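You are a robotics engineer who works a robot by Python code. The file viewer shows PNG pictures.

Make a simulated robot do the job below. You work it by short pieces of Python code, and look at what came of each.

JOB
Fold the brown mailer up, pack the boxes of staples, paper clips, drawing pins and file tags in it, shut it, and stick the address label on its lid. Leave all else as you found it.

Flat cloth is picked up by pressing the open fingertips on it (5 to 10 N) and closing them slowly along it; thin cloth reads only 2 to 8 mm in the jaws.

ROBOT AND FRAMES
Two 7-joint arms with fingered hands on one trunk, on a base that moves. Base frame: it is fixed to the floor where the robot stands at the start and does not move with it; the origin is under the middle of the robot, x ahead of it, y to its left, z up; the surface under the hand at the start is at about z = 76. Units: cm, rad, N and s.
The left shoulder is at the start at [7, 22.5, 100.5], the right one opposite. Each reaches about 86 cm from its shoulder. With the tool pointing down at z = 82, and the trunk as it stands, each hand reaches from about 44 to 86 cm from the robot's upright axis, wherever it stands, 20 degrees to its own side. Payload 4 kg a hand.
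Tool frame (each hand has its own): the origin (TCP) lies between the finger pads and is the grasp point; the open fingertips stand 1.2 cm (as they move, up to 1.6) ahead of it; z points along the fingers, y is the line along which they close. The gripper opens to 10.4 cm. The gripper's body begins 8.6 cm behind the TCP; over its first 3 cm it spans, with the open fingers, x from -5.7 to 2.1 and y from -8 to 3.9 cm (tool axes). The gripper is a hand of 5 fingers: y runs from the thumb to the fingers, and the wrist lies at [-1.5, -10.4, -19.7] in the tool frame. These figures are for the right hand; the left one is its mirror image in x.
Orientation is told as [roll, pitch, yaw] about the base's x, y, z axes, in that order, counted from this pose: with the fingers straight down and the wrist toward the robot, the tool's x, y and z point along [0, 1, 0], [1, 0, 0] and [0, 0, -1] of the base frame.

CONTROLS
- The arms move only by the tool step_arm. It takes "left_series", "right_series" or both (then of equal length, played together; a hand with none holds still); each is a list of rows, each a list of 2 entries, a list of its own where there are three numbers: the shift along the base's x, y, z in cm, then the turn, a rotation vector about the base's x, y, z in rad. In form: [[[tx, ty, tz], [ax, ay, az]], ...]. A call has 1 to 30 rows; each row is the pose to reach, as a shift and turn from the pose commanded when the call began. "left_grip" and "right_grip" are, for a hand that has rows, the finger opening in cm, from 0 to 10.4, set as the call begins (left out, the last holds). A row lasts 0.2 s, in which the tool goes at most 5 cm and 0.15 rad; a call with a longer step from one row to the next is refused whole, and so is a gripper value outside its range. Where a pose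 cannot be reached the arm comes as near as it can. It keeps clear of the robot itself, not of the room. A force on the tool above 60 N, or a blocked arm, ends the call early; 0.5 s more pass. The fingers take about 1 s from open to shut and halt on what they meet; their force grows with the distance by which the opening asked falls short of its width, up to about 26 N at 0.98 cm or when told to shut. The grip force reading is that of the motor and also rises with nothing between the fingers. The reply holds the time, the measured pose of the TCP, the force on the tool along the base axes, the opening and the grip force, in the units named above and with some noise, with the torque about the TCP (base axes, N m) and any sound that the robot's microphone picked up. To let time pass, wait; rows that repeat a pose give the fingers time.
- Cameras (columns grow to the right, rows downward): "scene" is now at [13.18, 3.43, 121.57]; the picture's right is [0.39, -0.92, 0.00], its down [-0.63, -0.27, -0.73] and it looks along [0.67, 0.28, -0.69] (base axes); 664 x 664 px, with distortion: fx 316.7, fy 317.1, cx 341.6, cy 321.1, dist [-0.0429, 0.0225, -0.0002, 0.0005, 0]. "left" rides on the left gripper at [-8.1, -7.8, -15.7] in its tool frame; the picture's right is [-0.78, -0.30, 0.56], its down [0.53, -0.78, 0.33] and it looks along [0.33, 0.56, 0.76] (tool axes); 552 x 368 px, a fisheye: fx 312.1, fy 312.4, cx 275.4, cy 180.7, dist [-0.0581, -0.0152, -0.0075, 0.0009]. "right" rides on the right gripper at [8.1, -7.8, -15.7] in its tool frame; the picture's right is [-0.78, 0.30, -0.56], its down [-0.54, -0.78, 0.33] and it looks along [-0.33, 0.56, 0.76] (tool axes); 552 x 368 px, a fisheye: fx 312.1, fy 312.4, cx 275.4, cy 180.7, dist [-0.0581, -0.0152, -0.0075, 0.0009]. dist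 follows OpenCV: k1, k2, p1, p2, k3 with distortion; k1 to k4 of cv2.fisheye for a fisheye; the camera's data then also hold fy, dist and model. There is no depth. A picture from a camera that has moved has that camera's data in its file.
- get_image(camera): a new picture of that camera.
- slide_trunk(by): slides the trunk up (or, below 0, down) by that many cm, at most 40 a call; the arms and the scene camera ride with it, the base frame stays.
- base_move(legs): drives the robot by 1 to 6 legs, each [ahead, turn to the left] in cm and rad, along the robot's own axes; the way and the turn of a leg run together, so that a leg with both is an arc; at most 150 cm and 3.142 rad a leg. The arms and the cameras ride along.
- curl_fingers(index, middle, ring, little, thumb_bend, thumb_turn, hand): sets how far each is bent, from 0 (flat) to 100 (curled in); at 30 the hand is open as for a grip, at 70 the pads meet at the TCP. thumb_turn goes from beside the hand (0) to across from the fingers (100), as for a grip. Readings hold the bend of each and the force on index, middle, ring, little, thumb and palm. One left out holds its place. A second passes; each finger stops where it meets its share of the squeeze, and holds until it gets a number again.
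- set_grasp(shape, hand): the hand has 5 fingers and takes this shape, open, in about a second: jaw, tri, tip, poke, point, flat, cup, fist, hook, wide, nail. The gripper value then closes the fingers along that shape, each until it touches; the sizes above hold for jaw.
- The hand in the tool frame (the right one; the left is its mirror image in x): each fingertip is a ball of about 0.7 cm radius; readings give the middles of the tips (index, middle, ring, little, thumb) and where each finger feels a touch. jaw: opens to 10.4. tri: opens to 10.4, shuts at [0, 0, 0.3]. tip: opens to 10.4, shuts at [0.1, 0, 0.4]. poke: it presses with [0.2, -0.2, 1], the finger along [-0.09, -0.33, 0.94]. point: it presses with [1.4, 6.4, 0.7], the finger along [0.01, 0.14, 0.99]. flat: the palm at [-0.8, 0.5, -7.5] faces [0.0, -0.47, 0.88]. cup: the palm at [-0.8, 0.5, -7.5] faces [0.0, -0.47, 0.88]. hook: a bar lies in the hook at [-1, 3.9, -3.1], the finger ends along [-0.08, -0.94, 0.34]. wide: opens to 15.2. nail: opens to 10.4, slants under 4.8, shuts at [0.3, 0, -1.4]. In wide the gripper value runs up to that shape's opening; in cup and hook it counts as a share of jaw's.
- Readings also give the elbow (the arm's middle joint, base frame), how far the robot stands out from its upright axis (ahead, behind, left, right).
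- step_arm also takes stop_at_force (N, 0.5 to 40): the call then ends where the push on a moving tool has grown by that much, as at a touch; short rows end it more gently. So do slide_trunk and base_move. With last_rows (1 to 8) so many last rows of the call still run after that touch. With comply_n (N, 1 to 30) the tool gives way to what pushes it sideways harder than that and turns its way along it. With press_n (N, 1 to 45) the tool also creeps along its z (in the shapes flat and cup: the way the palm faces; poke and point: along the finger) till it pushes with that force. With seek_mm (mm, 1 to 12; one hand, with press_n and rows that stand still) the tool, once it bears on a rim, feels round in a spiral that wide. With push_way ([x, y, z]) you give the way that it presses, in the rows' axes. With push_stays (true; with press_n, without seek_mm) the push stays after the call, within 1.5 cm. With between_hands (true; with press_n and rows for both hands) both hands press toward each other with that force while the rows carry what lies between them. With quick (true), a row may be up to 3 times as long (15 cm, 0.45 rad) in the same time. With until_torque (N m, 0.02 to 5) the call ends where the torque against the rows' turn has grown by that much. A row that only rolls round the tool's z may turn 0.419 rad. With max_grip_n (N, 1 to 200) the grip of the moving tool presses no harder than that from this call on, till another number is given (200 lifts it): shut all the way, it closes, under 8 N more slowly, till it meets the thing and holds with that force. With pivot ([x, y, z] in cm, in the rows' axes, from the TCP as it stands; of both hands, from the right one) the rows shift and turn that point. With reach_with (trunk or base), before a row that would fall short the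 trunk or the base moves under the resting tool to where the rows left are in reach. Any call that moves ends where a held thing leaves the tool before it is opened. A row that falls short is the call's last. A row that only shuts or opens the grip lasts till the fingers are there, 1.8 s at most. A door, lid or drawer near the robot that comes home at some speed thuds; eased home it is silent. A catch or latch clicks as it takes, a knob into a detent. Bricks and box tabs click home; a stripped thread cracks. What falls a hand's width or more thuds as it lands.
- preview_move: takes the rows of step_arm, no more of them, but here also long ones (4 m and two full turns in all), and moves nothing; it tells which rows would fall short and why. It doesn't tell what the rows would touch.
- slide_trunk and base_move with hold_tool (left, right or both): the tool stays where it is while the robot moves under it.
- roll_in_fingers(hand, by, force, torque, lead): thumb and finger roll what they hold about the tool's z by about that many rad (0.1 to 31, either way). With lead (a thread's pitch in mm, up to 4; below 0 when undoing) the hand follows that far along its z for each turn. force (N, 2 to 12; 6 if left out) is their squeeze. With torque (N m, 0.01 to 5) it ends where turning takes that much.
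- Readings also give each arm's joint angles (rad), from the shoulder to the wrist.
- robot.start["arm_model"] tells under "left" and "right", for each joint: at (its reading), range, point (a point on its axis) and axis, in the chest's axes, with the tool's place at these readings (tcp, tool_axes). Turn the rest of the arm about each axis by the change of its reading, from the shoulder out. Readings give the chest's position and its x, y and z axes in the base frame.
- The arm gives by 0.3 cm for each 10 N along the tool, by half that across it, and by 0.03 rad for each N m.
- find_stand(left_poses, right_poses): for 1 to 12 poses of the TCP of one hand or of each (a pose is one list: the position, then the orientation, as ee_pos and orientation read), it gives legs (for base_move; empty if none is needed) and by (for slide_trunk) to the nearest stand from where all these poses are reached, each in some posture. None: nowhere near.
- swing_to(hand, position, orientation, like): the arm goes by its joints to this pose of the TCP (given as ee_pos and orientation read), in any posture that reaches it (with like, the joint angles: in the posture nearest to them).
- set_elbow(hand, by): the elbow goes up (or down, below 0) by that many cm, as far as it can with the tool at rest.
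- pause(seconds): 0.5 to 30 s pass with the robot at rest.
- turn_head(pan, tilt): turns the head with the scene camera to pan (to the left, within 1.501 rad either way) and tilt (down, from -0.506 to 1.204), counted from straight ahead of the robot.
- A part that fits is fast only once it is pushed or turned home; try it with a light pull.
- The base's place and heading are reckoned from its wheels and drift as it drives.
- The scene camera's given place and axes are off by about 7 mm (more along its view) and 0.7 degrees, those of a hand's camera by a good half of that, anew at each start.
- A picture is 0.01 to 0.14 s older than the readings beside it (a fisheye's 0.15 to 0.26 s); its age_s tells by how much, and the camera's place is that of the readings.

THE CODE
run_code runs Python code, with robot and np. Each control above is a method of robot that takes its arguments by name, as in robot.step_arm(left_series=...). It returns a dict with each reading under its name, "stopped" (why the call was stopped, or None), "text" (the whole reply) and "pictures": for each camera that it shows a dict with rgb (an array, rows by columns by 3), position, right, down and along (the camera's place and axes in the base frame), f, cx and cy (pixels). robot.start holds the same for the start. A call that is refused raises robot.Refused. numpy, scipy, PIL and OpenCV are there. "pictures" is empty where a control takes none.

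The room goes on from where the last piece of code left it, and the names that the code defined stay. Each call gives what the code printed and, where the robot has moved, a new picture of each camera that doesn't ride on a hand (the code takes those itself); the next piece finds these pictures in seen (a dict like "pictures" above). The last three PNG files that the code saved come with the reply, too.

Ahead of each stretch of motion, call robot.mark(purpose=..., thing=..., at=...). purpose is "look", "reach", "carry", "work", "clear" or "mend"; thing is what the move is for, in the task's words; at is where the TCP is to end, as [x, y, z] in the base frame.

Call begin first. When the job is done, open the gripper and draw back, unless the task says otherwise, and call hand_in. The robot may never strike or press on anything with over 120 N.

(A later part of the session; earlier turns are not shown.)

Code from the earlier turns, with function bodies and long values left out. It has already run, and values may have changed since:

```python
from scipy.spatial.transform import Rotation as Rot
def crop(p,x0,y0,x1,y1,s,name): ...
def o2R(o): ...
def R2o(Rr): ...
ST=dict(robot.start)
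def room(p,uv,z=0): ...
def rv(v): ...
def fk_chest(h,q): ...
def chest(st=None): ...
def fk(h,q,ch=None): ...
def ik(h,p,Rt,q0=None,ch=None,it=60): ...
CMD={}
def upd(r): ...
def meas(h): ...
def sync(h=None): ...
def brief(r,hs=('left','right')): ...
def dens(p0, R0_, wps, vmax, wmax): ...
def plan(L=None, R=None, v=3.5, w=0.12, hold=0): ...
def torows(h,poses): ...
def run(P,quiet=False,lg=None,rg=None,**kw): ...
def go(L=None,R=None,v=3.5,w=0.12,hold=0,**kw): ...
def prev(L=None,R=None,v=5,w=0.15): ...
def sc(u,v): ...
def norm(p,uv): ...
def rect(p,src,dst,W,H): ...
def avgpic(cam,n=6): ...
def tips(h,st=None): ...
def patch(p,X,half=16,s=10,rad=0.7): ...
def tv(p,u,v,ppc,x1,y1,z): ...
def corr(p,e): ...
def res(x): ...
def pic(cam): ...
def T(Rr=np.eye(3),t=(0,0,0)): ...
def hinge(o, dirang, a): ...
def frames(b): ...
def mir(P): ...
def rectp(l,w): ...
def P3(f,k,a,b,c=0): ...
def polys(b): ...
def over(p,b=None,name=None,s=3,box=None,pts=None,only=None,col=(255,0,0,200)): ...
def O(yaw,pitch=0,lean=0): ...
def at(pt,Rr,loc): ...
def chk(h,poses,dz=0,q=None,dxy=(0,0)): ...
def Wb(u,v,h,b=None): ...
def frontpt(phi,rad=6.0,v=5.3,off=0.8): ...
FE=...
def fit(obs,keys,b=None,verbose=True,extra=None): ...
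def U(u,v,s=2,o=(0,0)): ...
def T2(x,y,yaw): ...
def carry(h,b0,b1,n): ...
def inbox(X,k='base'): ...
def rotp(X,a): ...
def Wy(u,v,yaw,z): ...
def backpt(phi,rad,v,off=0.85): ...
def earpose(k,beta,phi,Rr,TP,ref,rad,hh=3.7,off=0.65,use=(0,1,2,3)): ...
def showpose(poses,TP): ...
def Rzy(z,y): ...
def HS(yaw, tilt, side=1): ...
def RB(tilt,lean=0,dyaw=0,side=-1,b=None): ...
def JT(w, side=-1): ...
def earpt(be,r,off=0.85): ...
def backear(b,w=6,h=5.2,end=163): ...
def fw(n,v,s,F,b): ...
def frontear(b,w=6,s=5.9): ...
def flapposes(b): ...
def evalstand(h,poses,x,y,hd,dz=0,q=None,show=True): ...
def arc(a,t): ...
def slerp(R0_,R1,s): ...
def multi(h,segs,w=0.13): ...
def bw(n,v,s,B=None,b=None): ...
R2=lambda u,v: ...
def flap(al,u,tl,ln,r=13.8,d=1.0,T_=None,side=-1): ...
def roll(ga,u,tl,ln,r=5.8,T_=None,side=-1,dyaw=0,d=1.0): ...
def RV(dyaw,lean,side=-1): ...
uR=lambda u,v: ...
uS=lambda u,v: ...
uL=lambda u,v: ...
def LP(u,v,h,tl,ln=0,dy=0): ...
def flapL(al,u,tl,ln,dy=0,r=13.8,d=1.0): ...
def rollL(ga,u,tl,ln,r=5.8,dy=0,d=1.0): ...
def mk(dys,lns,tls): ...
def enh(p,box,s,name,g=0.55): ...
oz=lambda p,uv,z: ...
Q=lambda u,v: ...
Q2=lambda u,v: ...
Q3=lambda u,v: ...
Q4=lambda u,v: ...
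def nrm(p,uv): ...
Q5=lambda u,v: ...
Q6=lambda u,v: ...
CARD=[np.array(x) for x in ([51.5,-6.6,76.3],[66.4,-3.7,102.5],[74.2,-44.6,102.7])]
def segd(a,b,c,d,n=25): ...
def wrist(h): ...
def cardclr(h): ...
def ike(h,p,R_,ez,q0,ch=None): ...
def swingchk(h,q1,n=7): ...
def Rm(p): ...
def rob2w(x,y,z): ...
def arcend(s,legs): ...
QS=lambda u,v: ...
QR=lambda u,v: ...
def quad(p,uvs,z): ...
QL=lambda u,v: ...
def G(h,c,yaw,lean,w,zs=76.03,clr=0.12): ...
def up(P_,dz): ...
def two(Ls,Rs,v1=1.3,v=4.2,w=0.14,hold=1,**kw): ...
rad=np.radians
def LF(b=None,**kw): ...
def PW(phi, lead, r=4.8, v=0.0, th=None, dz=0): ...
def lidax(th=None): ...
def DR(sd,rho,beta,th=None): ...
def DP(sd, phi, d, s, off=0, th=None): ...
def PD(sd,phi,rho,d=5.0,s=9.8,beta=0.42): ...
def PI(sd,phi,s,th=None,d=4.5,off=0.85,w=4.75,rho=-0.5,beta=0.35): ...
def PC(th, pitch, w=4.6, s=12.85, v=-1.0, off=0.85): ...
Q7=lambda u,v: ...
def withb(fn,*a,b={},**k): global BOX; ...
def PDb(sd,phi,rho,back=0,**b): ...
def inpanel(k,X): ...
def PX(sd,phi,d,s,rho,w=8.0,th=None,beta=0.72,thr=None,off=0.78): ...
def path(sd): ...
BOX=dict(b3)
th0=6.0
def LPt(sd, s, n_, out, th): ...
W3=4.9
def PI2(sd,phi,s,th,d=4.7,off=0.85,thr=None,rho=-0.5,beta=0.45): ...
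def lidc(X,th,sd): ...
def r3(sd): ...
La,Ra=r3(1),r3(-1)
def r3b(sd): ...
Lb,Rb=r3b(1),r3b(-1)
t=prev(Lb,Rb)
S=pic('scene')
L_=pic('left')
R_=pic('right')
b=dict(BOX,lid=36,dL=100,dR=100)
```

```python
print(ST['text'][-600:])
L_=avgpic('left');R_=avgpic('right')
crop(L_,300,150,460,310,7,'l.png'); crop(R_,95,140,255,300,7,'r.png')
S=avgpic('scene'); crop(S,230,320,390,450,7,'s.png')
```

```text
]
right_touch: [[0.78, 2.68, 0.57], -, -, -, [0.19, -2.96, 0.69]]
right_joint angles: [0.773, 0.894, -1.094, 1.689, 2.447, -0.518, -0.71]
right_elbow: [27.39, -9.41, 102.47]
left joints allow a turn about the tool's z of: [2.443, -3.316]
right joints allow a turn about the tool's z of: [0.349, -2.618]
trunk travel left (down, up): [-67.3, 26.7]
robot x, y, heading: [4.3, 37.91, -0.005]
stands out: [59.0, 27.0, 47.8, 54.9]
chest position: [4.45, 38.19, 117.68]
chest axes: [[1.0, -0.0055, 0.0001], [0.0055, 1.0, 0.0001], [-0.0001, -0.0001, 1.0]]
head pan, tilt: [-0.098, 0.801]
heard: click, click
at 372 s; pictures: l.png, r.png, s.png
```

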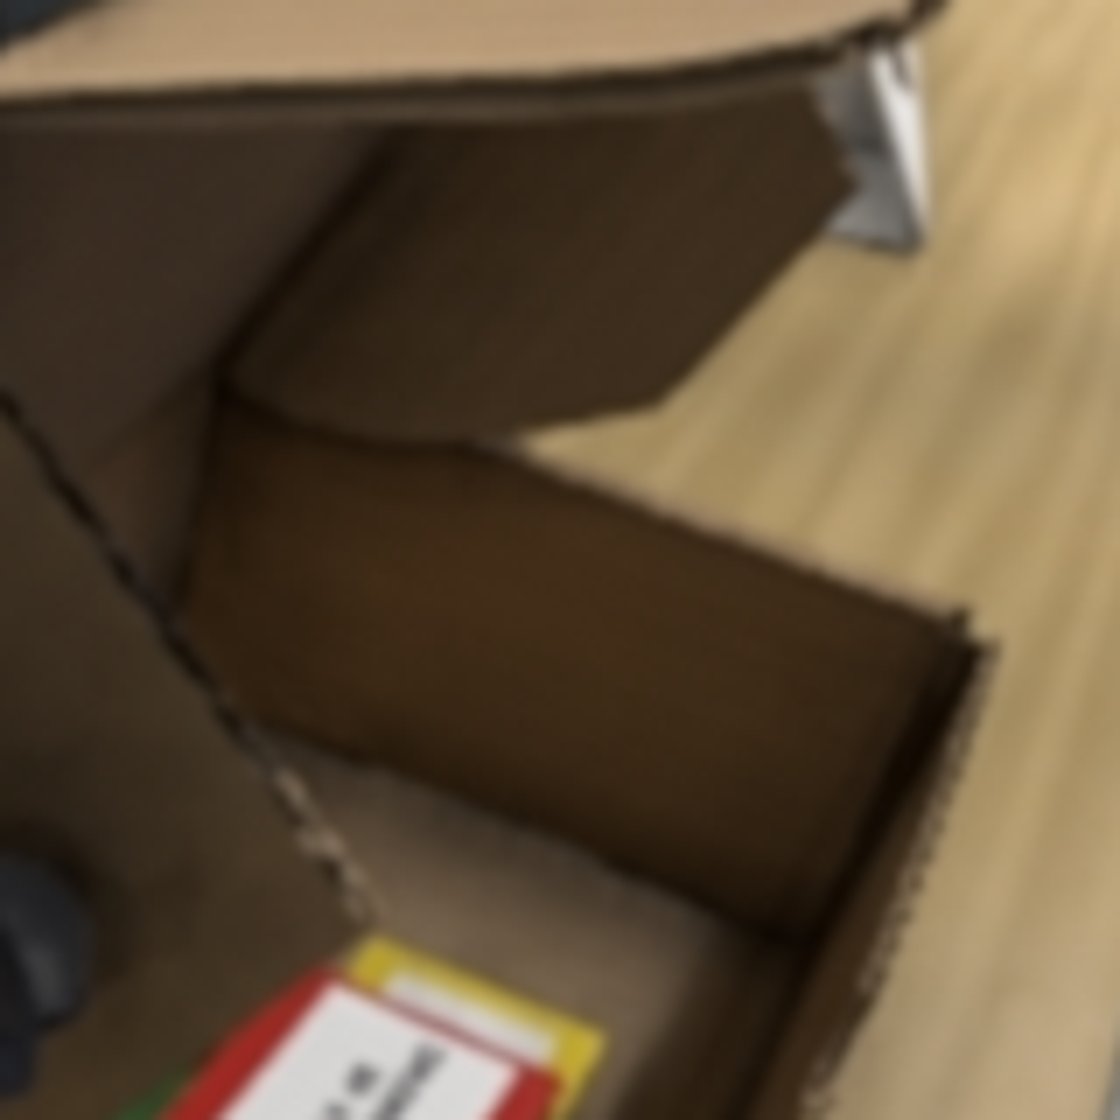

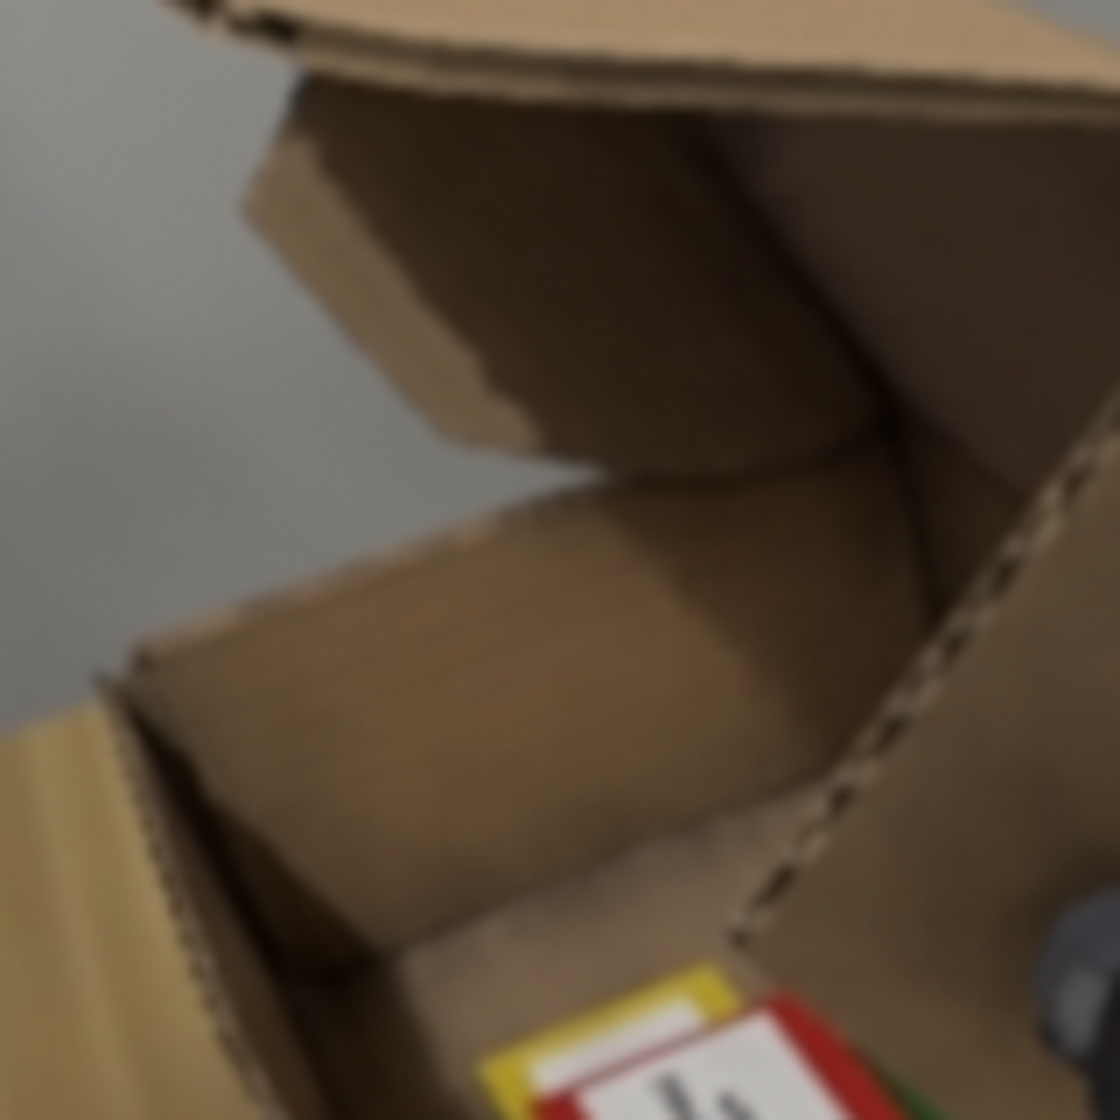

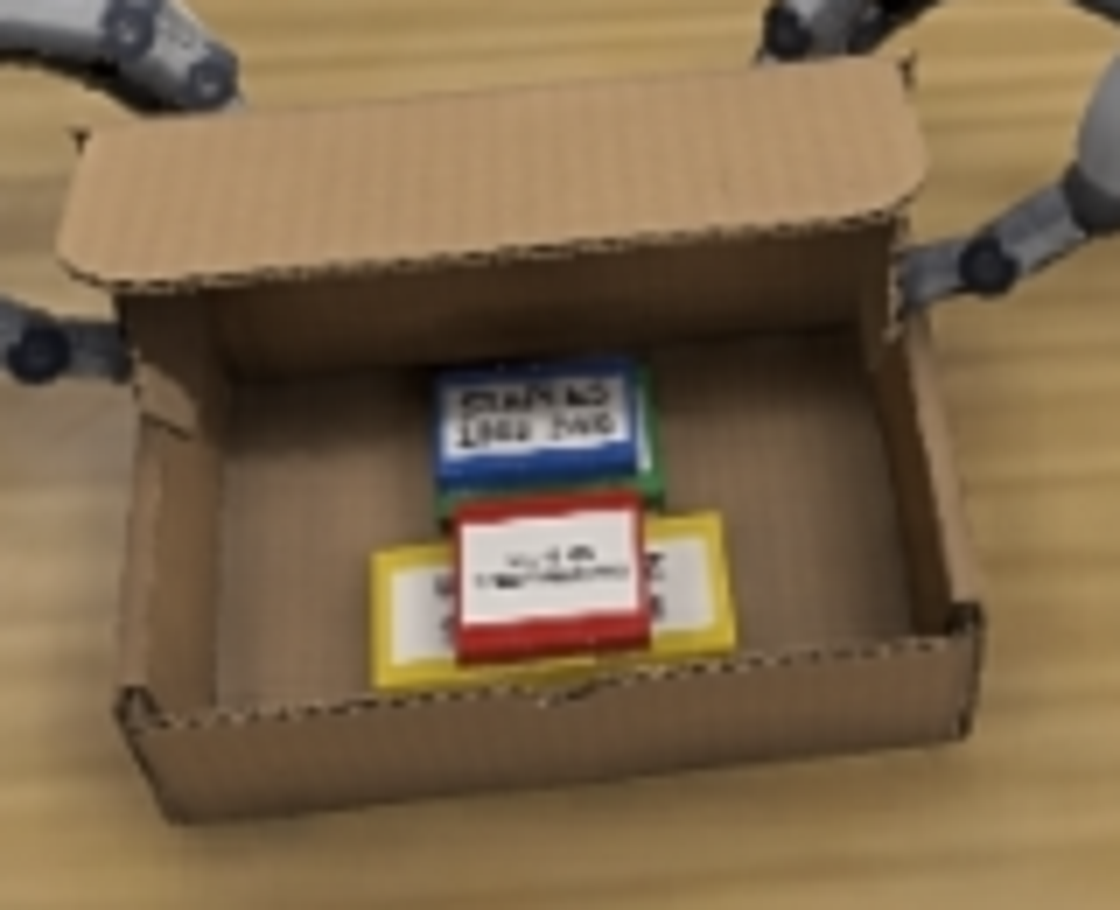

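```python
S=avgpic('scene'); L_=pic('left');R_=pic('right')
print(list(FE.keys()))
def tuckstate(th,thumb):
    # tuck angle at which the thumb ball touches its outer face
    o,a,v,n=lidax(th); X=thumb-(o+a*14.85); x,y=X@a,X@n; d=np.hypot(x,y); phi=np.degrees(np.arctan2(y,x)+np.arcsin(0.85/d)); return phi,np.sqrt(d*d-0.85**2)
for w,s in((4.6,12.85),(4.9,12.6)):
  for th,pi in[(60,0),(60,15),(61,30),(62,42),(66,46),(70,48),(73,48),(76,44),(80,32),(85,18),(90,5),(95,-5)]:
    p,Rr=PC(th,pi,w=w,s=s); TP=JT(w,1)@Rr.T+p; phi,r_=tuckstate(th,TP[4]); tip=inbox(P3(LF(lid=th,tuck=phi),'tuck',7,0))[0]
    print(w,th,pi,'phi',round(phi),'r',round(r_,1),'tip',tip[[0,2]],'thumb',inbox(TP[4])[0][[0,2]],'fing n',lidc(TP[:4],th,1)[:,1],'wr',(p+Rr@[1.5,-10.4,-19.7]).round(0))
print(inbox(P3(LF(),'F',7.7,0)),inbox(P3(LF(),'R1',0.4,0)))
```

```text
['sLB', 'sLF', 'sRB', 'sRF', 'bl', 'br', 'fl', 'fr', 'hl', 'hr', 'll', 'lr', 'ilf', 'ilb', 'irf', 'irb', 'Ftl', 'Ftr', 'nl', 'nr']
4.6 60 0 phi 54 r 3.8 tip [-10.32  13.92] thumb [-7.54 15.79] fing n [-0.8 -0.9 -1.2 -2.6] wr [ 39.  40. 112.]
4.6 60 15 phi 76 r 4.0 tip [-9.04 11.69] thumb [-7.34 14.25] fing n [-0.8 -0.9 -1.1 -2.2] wr [ 35.  40. 108.]
4.6 61 30 phi 93 r 4.5 tip [-7.48 10.02] thumb [-6.89 12.64] fing n [-0.8 -0.9 -1.1 -1.8] wr [ 31.  40. 103.]
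4.6 62 42 phi 105 r 4.8 tip [-6.15  9.14] thumb [-6.3  11.45] fing n [-0.8 -0.9 -1.  -1.5] wr [29. 40. 98.]
4.6 66 46 phi 105 r 4.8 tip [-6.22  8.12] thumb [-6.53 10.42] fing n [-0.8 -0.9 -1.  -1.5] wr [28. 40. 95.]
4.6 70 48 phi 103 r 4.8 tip [-6.47  7.14] thumb [-6.84  9.5 ] fing n [-0.8 -0.9 -1.  -1.5] wr [28. 40. 94.]
4.6 73 48 phi 100 r 4.7 tip [-6.81  6.44] thumb [-7.15  8.9 ] fing n [-0.8 -0.9 -1.1 -1.6] wr [27. 40. 93.]
4.6 76 44 phi 92 r 4.4 tip [-7.68  5.87] thumb [-7.72  8.58] fing n [-0.8 -0.9 -1.1 -1.9] wr [27. 40. 94.]
4.6 80 32 phi 72 r 4.0 tip [-9.77  5.73] thumb [-8.8   8.72] fing n [-0.8 -0.9 -1.2 -2.3] wr [29. 40. 98.]
4.6 85 18 phi 44 r 3.7 tip [-12.02   6.42] thumb [-9.73  8.96] fing n [-0.8 -0.9 -1.2 -2.7] wr [ 31.  40. 102.]
4.6 90 5 phi 15 r 3.8 tip [-13.24   7.77] thumb [-10.22   9.18] fing n [-0.8 -0.9 -1.2 -2.9] wr [ 35.  40. 105.]
4.6 95 -5 phi -8 r 4.1 tip [-13.35   8.65] thumb [-10.34   9.1 ] fing n [-0.8 -0.9 -1.2 -2.9] wr [ 38.  40. 106.]
4.9 60 0 phi 56 r 3.9 tip [-10.26  13.75] thumb [-7.63 15.65] fing n [-0.8 -0.9 -1.2 -2.6] wr [ 39.  40. 112.]
4.9 60 15 phi 77 r 4.2 tip [-8.92 11.55] thumb [-7.43 14.03] fing n [-0.8 -0.9 -1.1 -2.2] wr [ 35.  40. 108.]
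4.9 61 30 phi 94 r 4.7 tip [-7.34  9.94] thumb [-6.94 12.35] fing n [-0.8 -0.9 -1.1 -1.8] wr [ 31.  40. 102.]
4.9 62 42 phi 106 r 5.2 tip [-6.04  9.1 ] thumb [-6.31 11.12] fing n [-0.8 -0.9 -1.  -1.5] wr [29. 40. 97.]
4.9 66 46 phi 106 r 5.2 tip [-6.1   8.09] thumb [-6.52 10.08] fing n [-0.8 -0.9 -1.  -1.5] wr [28. 40. 95.]
4.9 70 48 phi 104 r 5.1 tip [-6.34  7.12] thumb [-6.81  9.17] fing n [-0.8 -0.9 -1.  -1.5] wr [28. 40. 93.]
4.9 73 48 phi 101 r 4.9 tip [-6.68  6.41] thumb [-7.11  8.59] fing n [-0.8 -0.9 -1.1 -1.6] wr [27. 40. 93.]
4.9 76 44 phi 93 r 4.7 tip [-7.53  5.82] thumb [-7.7   8.29] fing n [-0.8 -0.9 -1.1 -1.9] wr [27. 40. 94.]
4.9 80 32 phi 73 r 4.1 tip [-9.61  5.62] thumb [-8.82  8.5 ] fing n [-0.8 -0.9 -1.2 -2.3] wr [29. 40. 98.]
4.9 85 18 phi 45 r 3.8 tip [-11.92   6.28] thumb [-9.77  8.82] fing n [-0.8 -0.9 -1.2 -2.7] wr [ 31.  40. 102.]
4.9 90 5 phi 16 r 3.8 tip [-13.23   7.7 ] thumb [-10.27   9.13] fing n [-0.8 -0.9 -1.2 -2.9] wr [ 35.  40. 105.]
4.9 95 -5 phi -8 r 4.1 tip [-13.35   8.68] thumb [-10.39   9.13] fing n [-0.8 -0.9 -1.2 -2.9] wr [ 38.  40. 106.]
[[-8.27  0.    7.68]] [[  0.  -11.1   7.7]]
at 372 s; pictures: none, as the robot has not moved
```

```python
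def pin(th,h,n=4.7,out=0.65,sd=-1):
    t=rad(th-(90-BOX['B'])); s=(h+n*np.sin(t))/np.cos(t); return at(LPt(sd,s,n,out,th),DR(sd,-0.5,0.45,th),JT(W3,sd)[4]),s
pR,s_=pin(58,1.15); print(s_, inbox(JT(W3,-1)@pR[1].T+pR[0]).round(1).tolist(), lidc(JT(W3,-1)@pR[1].T+pR[0],58,-1).tolist())
Lc=[PI2(1,100,10.2,47),at(LPt(1,9.8,4.7,0.55,58),DR(1,-0.5,0.45,58),JT(W3,1)[4])]
Rc=[PI2(-1,100,9.7,47),pR]
for P_,sd in((Lc[-1],1),):print(inbox(JT(W3,sd)@P_[1].T+P_[0]).round(1).tolist())
WC=4.9;SC=12.65
def PCC(th,pi,**k): return PC(th,pi,w=WC,s=SC,v=k.pop('v',-1.5),**k)
def slerp(A,B,t): return rv(Rot.from_matrix(B@A.T).as_rotvec()*t)@A
g0=PCC(60,-2,off=0.9)
A=Lc[-1]
Ld=[(A[0]+[0.3,2.0,2.0],A[1]),(A[0]+[-0.8,2.2,8.5],slerp(A[1],g0[1],0.3)),(g0[0]+[0,5,5.0],slerp(A[1],g0[1],0.72)),up(g0,2.0),g0]
Le=[PCC(61,14),PCC(62,27),PCC(63.5,37),PCC(66.5,41.5),PCC(70,45),PCC(73,46)]
Lf=[PCC(76,42),PCC(80,32),PCC(85,18),PCC(90,6),PCC(94,-3)]
for P_ in Ld:
    TP=JT(W3,1)@P_[1].T+P_[0]; print(R2o(P_[1]).round(2) if hasattr(R2o(P_[1]),'round') else R2o(P_[1]),inbox(TP).round(1).tolist(),(P_[0]+P_[1]@[1.5,-10.4,-19.7]).round(0))
prev(Lc,Rc)
prev(Lc+Ld+Le+Lf)
```

```text
8.120811224135664 [[1.9, -7.8, 13.4], [3.4, -8.6, 12.8], [4.7, -9.3, 12.5], [5.9, -11.3, 12.9], [-0.9, -11.1, 8.8]] [[8.6, -0.6, -2.6], [7.1, -1.0, -1.9], [5.8, -1.6, -1.1], [5.2, -2.6, 0.8], [8.1, 4.7, 0.6]]
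[[0.6, 7.7, 14.4], [2.1, 8.5, 13.8], [3.4, 9.2, 13.5], [4.6, 11.2, 13.9], [-2.2, 11.0, 9.8]]
[-0.56 -0.78 -0.73] [[0.9, 9.7, 16.4], [2.4, 10.5, 15.8], [3.7, 11.2, 15.5], [4.9, 13.2, 15.9], [-1.9, 13.0, 11.8]] [48. 73. 95.]
[-0.44 -0.5  -0.54] [[0.6, 9.9, 22.1], [1.8, 11.2, 21.5], [2.8, 12.3, 21.2], [3.5, 14.4, 22.0], [-3.7, 13.2, 19.0]] [ 43.  69. 107.]
[-0.21 -0.15 -0.24] [[-1.6, 1.9, 21.4], [-1.2, 3.5, 21.1], [-0.7, 5.0, 21.1], [-0.4, 6.9, 22.4], [-7.5, 3.9, 20.4]] [ 38.  51. 115.]
[0.   0.03 0.  ] [[-1.4, -2.4, 17.7], [-1.4, -0.6, 17.7], [-1.3, 1.0, 18.0], [-1.2, 2.5, 19.7], [-7.6, -1.8, 17.9]] [ 40.  39. 114.]
[0.   0.03 0.  ] [[-1.4, -2.4, 15.7], [-1.4, -0.6, 15.7], [-1.3, 1.0, 16.0], [-1.2, 2.5, 17.7], [-7.6, -1.8, 15.9]] [ 40.  39. 112.]
every row is in reach
left fingertips at the last pose, as now bent (base frame): [[54.9, 47.4, 90.7], [56.3, 48.1, 90.1], [57.6, 48.9, 89.7], [58.9, 50.5, 90.0], [52.1, 50.9, 86.1]]
right fingertips at the last pose, as now bent (base frame): [[56.2, 31.9, 89.7], [57.6, 31.2, 89.0], [59.0, 30.4, 88.8], [60.3, 28.9, 89.0], [53.3, 28.4, 85.1]]
every row is in reach
left fingertips at the last pose, as now bent (base frame): [[50.2, 37.4, 85.0], [50.2, 39.1, 85.0], [50.2, 40.7, 85.3], [50.5, 42.2, 86.6], [43.8, 38.0, 85.5]]
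at 372 s; pictures: scene
```

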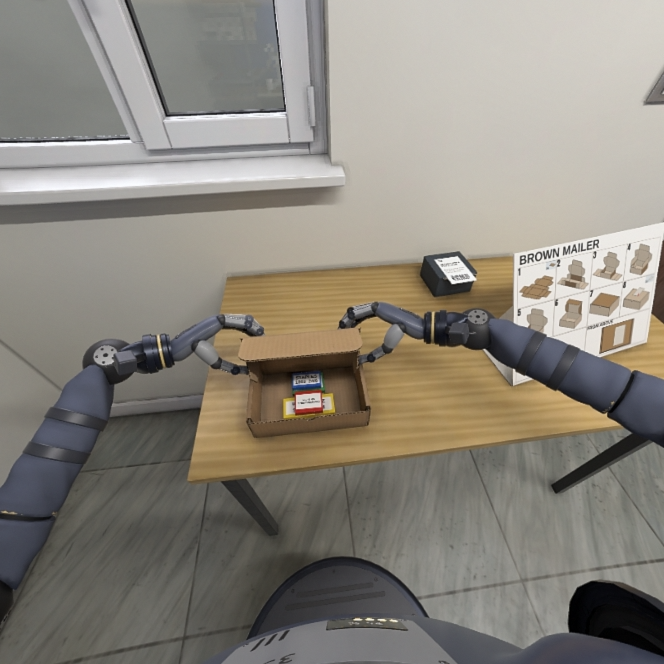

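```python
robot.mark(purpose='work',thing='mailer lid',at=Rc[-1][0].round(1).tolist())
r=go(Lc,Rc,v=1.4,w=0.09)
print(inbox(tips('right')).round(1).tolist())
r=go(R=[CMD['right']],hold=3,press_n=6,push_way=[0,0,-1],push_stays=True)
print(r['text'][:200])
print(inbox(tips('right')).round(1).tolist(),ST['right_touch'])
S=pic('scene'); L_=pic('left');R_=pic('right')
b=dict(BOX,lid=61,dL=92,dR=92,tuck=40)
over(S,b,name='s.png',s=5,box=(185,240,420,480))
over(L_,b,name='l.png',s=2);over(R_,b,name='r.png',s=2)
```

```text
t=374.0 stopped=None
 l p=[53.64, 49.48, 88.5] o=[-0.558, -0.77, -0.729] F=[-0.8, 0.8, 2.7] T=[0.0, 0.03, -0.02] w=4.91 ff=[1.2, 0.0, 0.0, 0.0, 1.4, 0.1] q=[0.12, 0.49, -0.14, 1.71, 1.88, -0.99, -0.92]
 r p=[55.08, 29.83, 87.4] o=[0.549, -0.778, 0.744] F=[-0.9, -1.7, 2.4] T=[-0.02, 0.03, -0.01] w=4.82 ff=[0.8, 0.1, 0.0, 0.0, 1.3, 0.0] q=[0.43, 0.78, -0.78, 1.65, 2.47, -0.6, -1.29]
 ! left joints allow a turn about the tool's z of: [2.443, -3.316]
 ! right joints allow a turn about the tool's z of: [1.222, -2.443]
[[1.8, -7.9, 13.4], [3.4, -8.5, 12.8], [4.8, -9.4, 12.5], [6.1, -10.8, 12.7], [-0.9, -11.2, 8.8]]
t=375.3 stopped=None
 r p=[55.22, 29.83, 87.29] o=[0.55, -0.776, 0.743] F=[-0.3, -1.7, 5.2] T=[-0.07, 0.05, 0.05] w=4.75 ff=[0.7, 0.1, 0.1, 0.1, 4.4, 0.0] q=[0.43, 0.78, -0.78, 1.63, 2.47, -0.6, -1.29]
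 ! right joints allow a turn about the tool's z of: [1.222, -2.443]
time_s: 375.3
left_ee_pos: [53.61, 49.53, 88.55]
left_orientation: [-0.551, -0.777, -0.732]
left_ft_force: [-0.5, 2.0, 1.3]
left_mean force: [-0.12, 1.13, 0.86]
left_wrist_torque: [0.03, 0.0, 0.01]
le
[[2.1, -7.8, 13.3], [3.5, -8.5, 12.6], [4.9, -9.4, 12.3], [6.2, -10.8, 12.6], [-0.8, -11.1, 8.8]] [[0.63, 2.65, 0.69], None, None, None, [-0.13, -3.23, 0.95]]
at 375 s; pictures: scene, s.png, l.png, r.png
```

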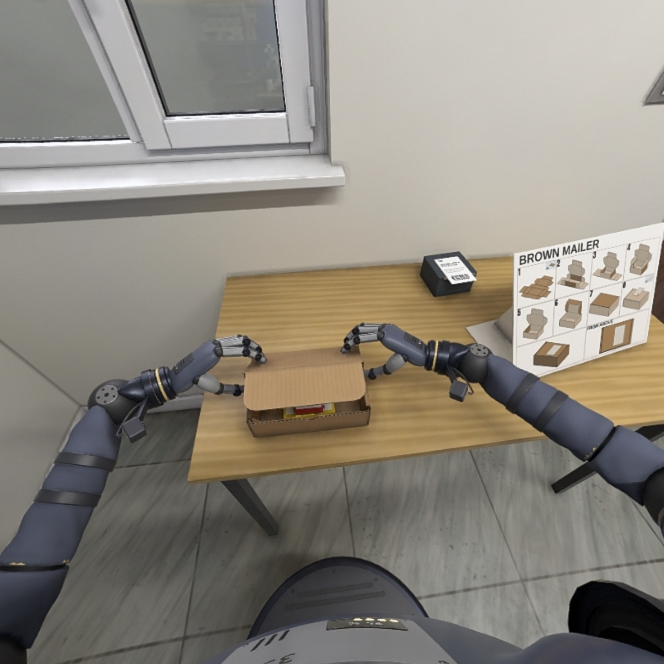

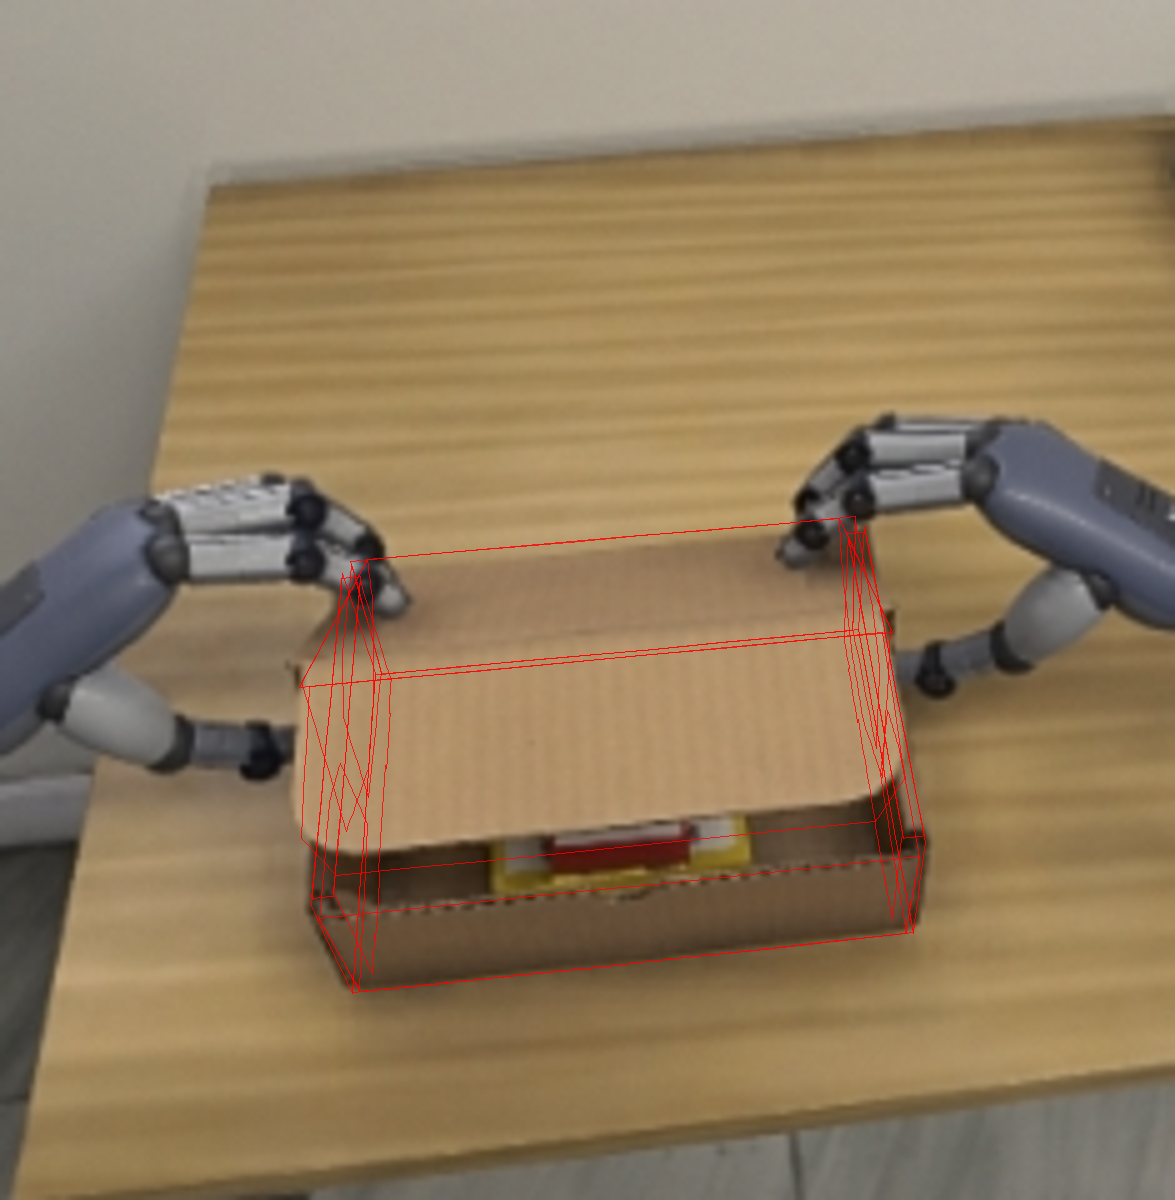

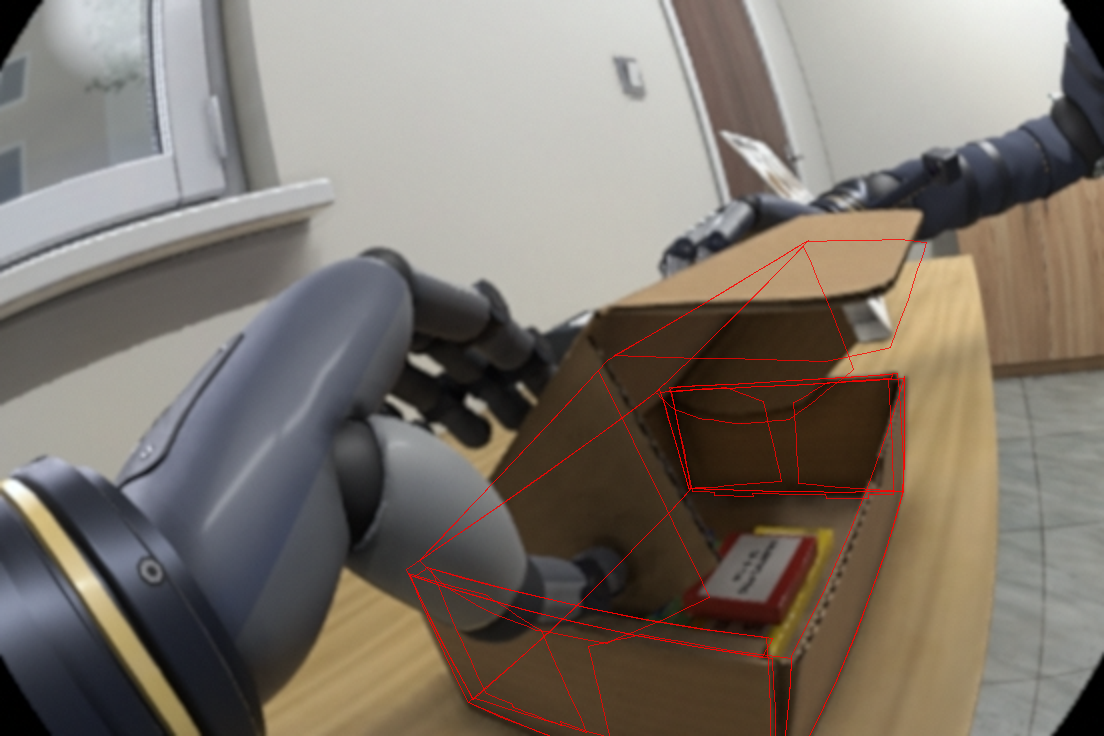

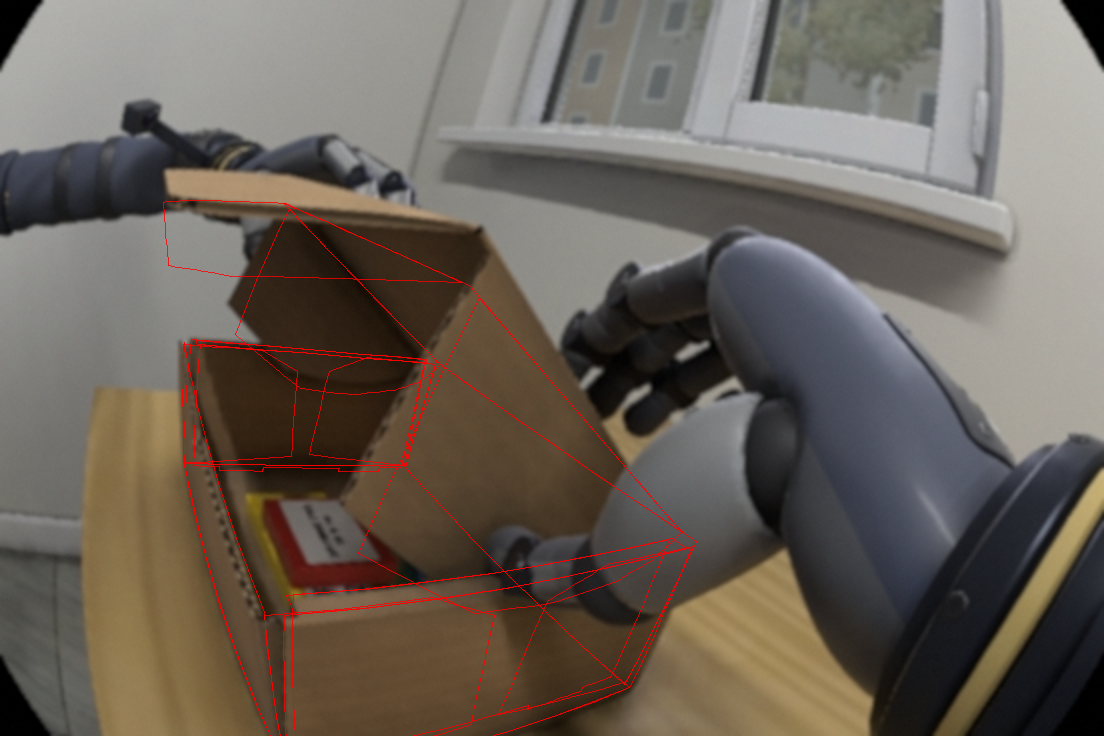

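```python
print(FE['ll'],FE['lr'],FE['hl'])
print([ (k,np.round([inpanel(k,P)[:,:2]][0],1).tolist()) for k,P in polys(BOX).items() if k in('dL','dR','tuck')])
crop(L_,270,90,480,300,5,'l.png'); crop(R_,70,70,280,280,5,'r.png'); crop(S,230,320,390,450,7,'s.png')
```

```text
('lid', 14.85, 10.4) ('lid', 14.85, -10.4) ('lid', 0, 10.45)
[('tuck', [[-0.0, -10.1], [5.6, -10.0], [7.0, -8.8], [7.0, 8.8], [5.6, 10.0], [0.0, 10.1]]), ('dL', [[0.0, -0.1], [1.6, -0.4], [3.2, -1.5], [5.2, -3.7], [6.9, -6.6], [7.0, -11.9], [0.0, -14.4]]), ('dR', [[0.0, 0.1], [1.6, 0.4], [3.2, 1.5], [5.2, 3.7], [6.9, 6.6], [7.0, 11.9], [-0.0, 14.4]])]
at 375 s; pictures: l.png, r.png, s.png
```

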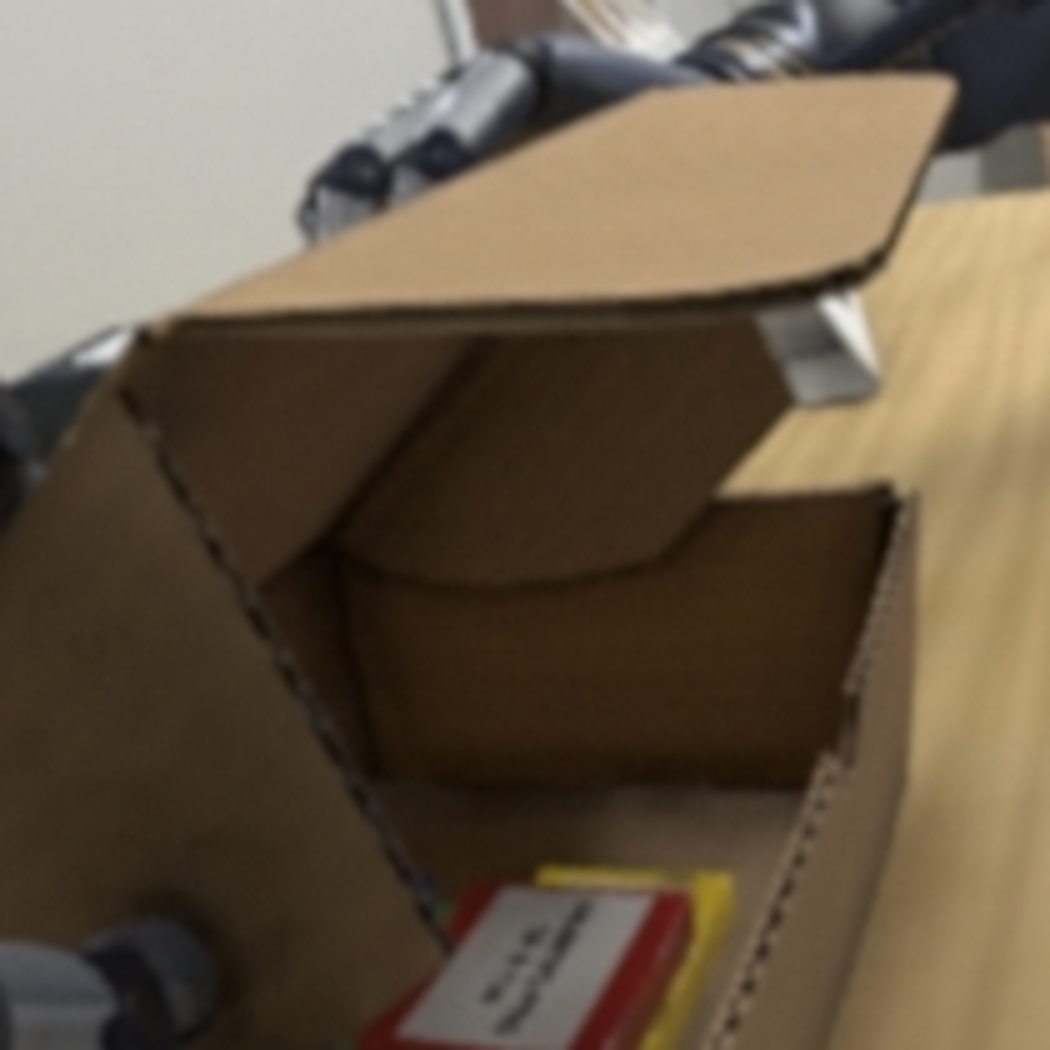

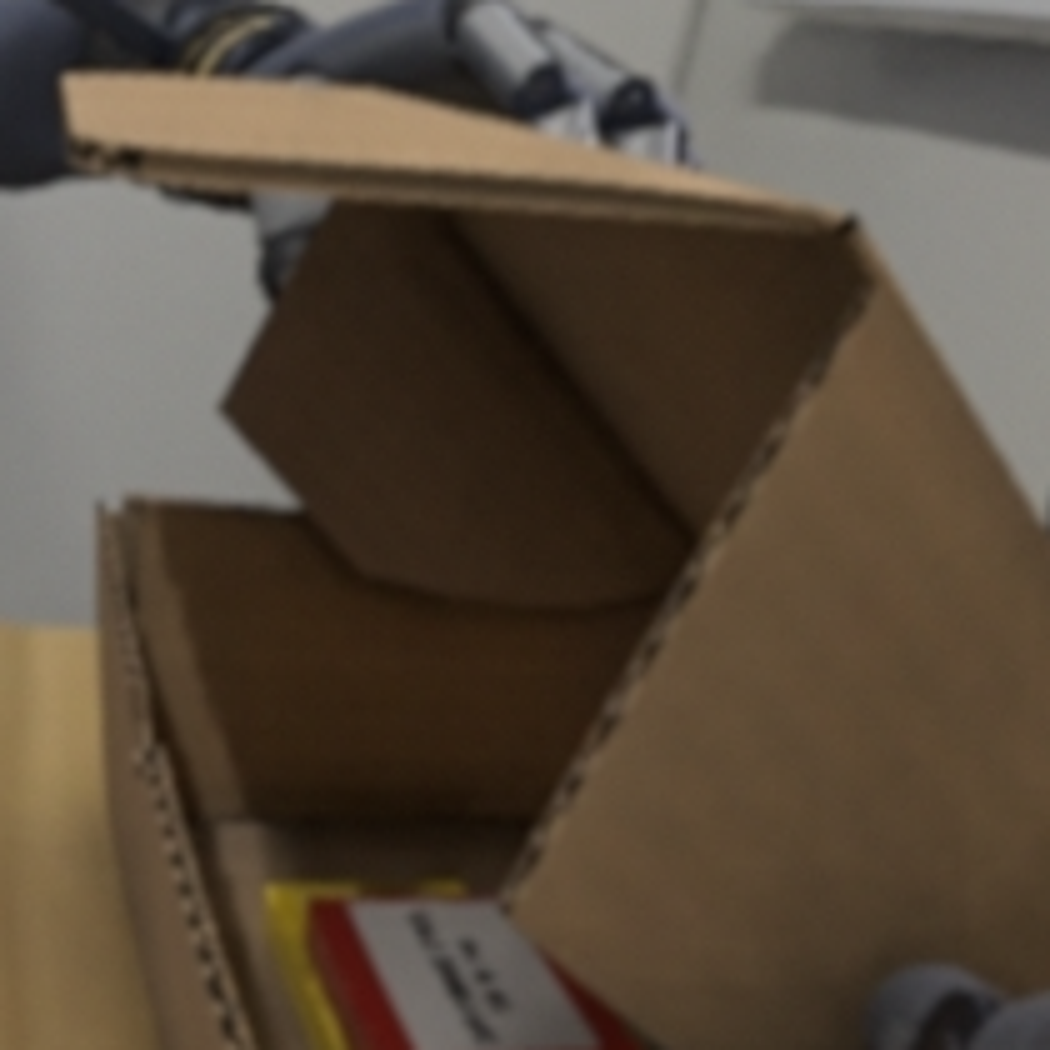

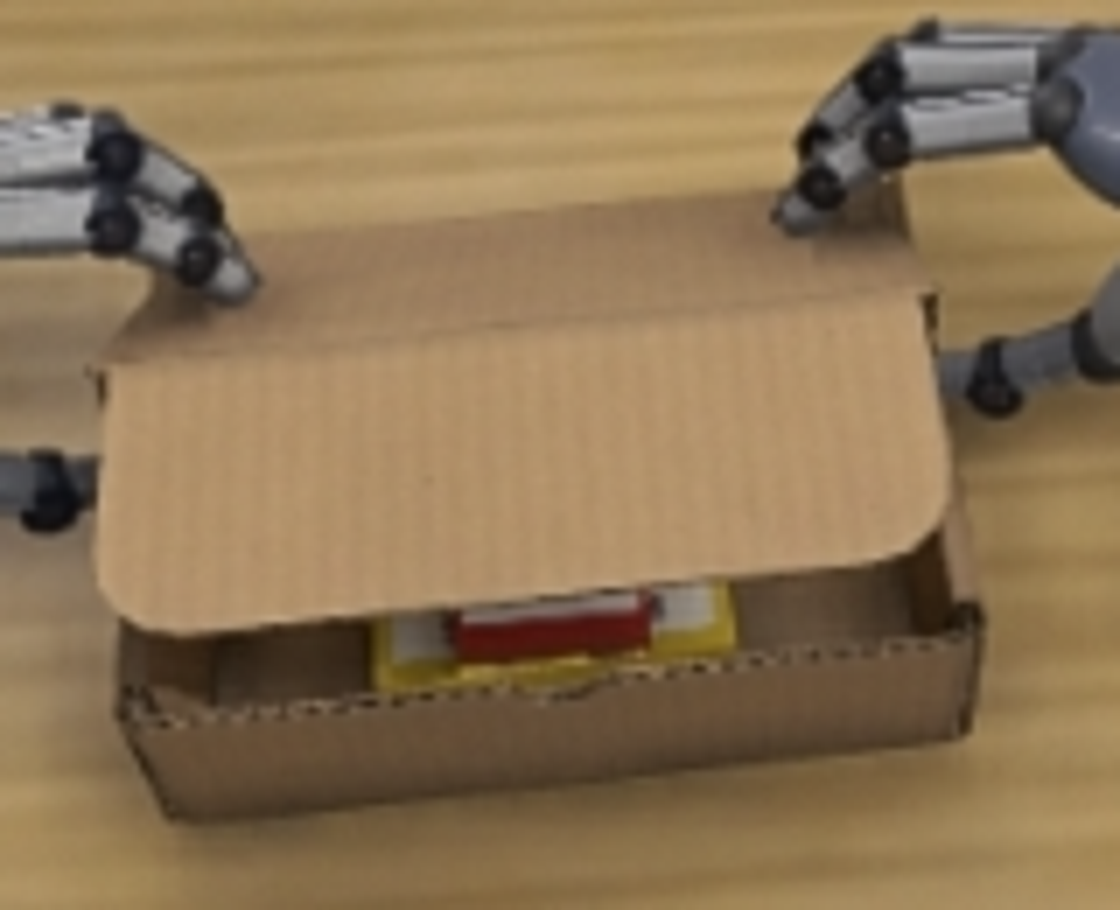

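```python
cL=lambda u,v:np.array([270+u/5-.5,90+v/5-.5]); cR=lambda u,v:np.array([70+u/5-.5,70+v/5-.5]); cS=lambda u,v:np.array([230+u/7-.5,320+v/7-.5])
obs=[(L_,('lid',14.85,10.45),cL(150,340)),(L_,('dR',7,11.9),cL(797,403)),(L_,('dR',6.9,6.6),cL(660,557)),(L_,('lid',0,-10.45),cL(335,545)),(L_,('tuck',6.7,-9.3,-0.15),cL(952,80)),
(R_,('lid',14.85,-10.45),cR(850,228)),(R_,('dL',7,-11.9),cR(222,405)),(R_,('dL',6.9,-6.6),cR(360,570)),(R_,('dR',7,11.9),cR(502,908)),(R_,('tuck',7,8.8,-0.15),cR(62,74)),
(S,('lid',14.85,10.45),cS(95,375)),(S,('lid',14.85,-10.45),cS(928,297)),(S,('tuck',7,8.6),cS(170,632)),(S,('tuck',7,-8.6),cS(900,556))]
b=fit(obs,['B','lid','tuck','dL','dR'],dict(BOX,lid=54,B=89,tuck=40,dL=92,dR=92))
print(inbox(P3(frames(b),'lid',0,0)),inbox(P3(frames(b),'lid',14.85,0)),inbox(P3(frames(b),'tuck',7,0)))
b2=fit(obs,['B','lid','tuck','dL','dR','z'],b)
over(L_,b,name='l.png',s=2);over(R_,b,name='r.png',s=2)
```

```text
{'B': 92.247, 'lid': 47.545, 'tuck': 45.087, 'dL': 87.444, 'dR': 92.996} res [2.2 2.2 0.4 3.3 2.  0.9 2.2 0.6 3.3 2.1 0.4 1.3 2.7 0.8]
[[ 7.45 -0.    7.71]] [[-3.89 -0.   17.3 ]] [[-10.87  -0.    16.71]]
{'B': 91.857, 'lid': 48.394, 'tuck': 44.769, 'dL': 87.379, 'dR': 92.932, 'z': 76.306} res [2.6 2.  0.2 3.9 1.8 0.4 1.9 0.4 2.6 1.9 0.4 1.4 2.7 0.9]
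at 375 s; pictures: l.png, r.png
```

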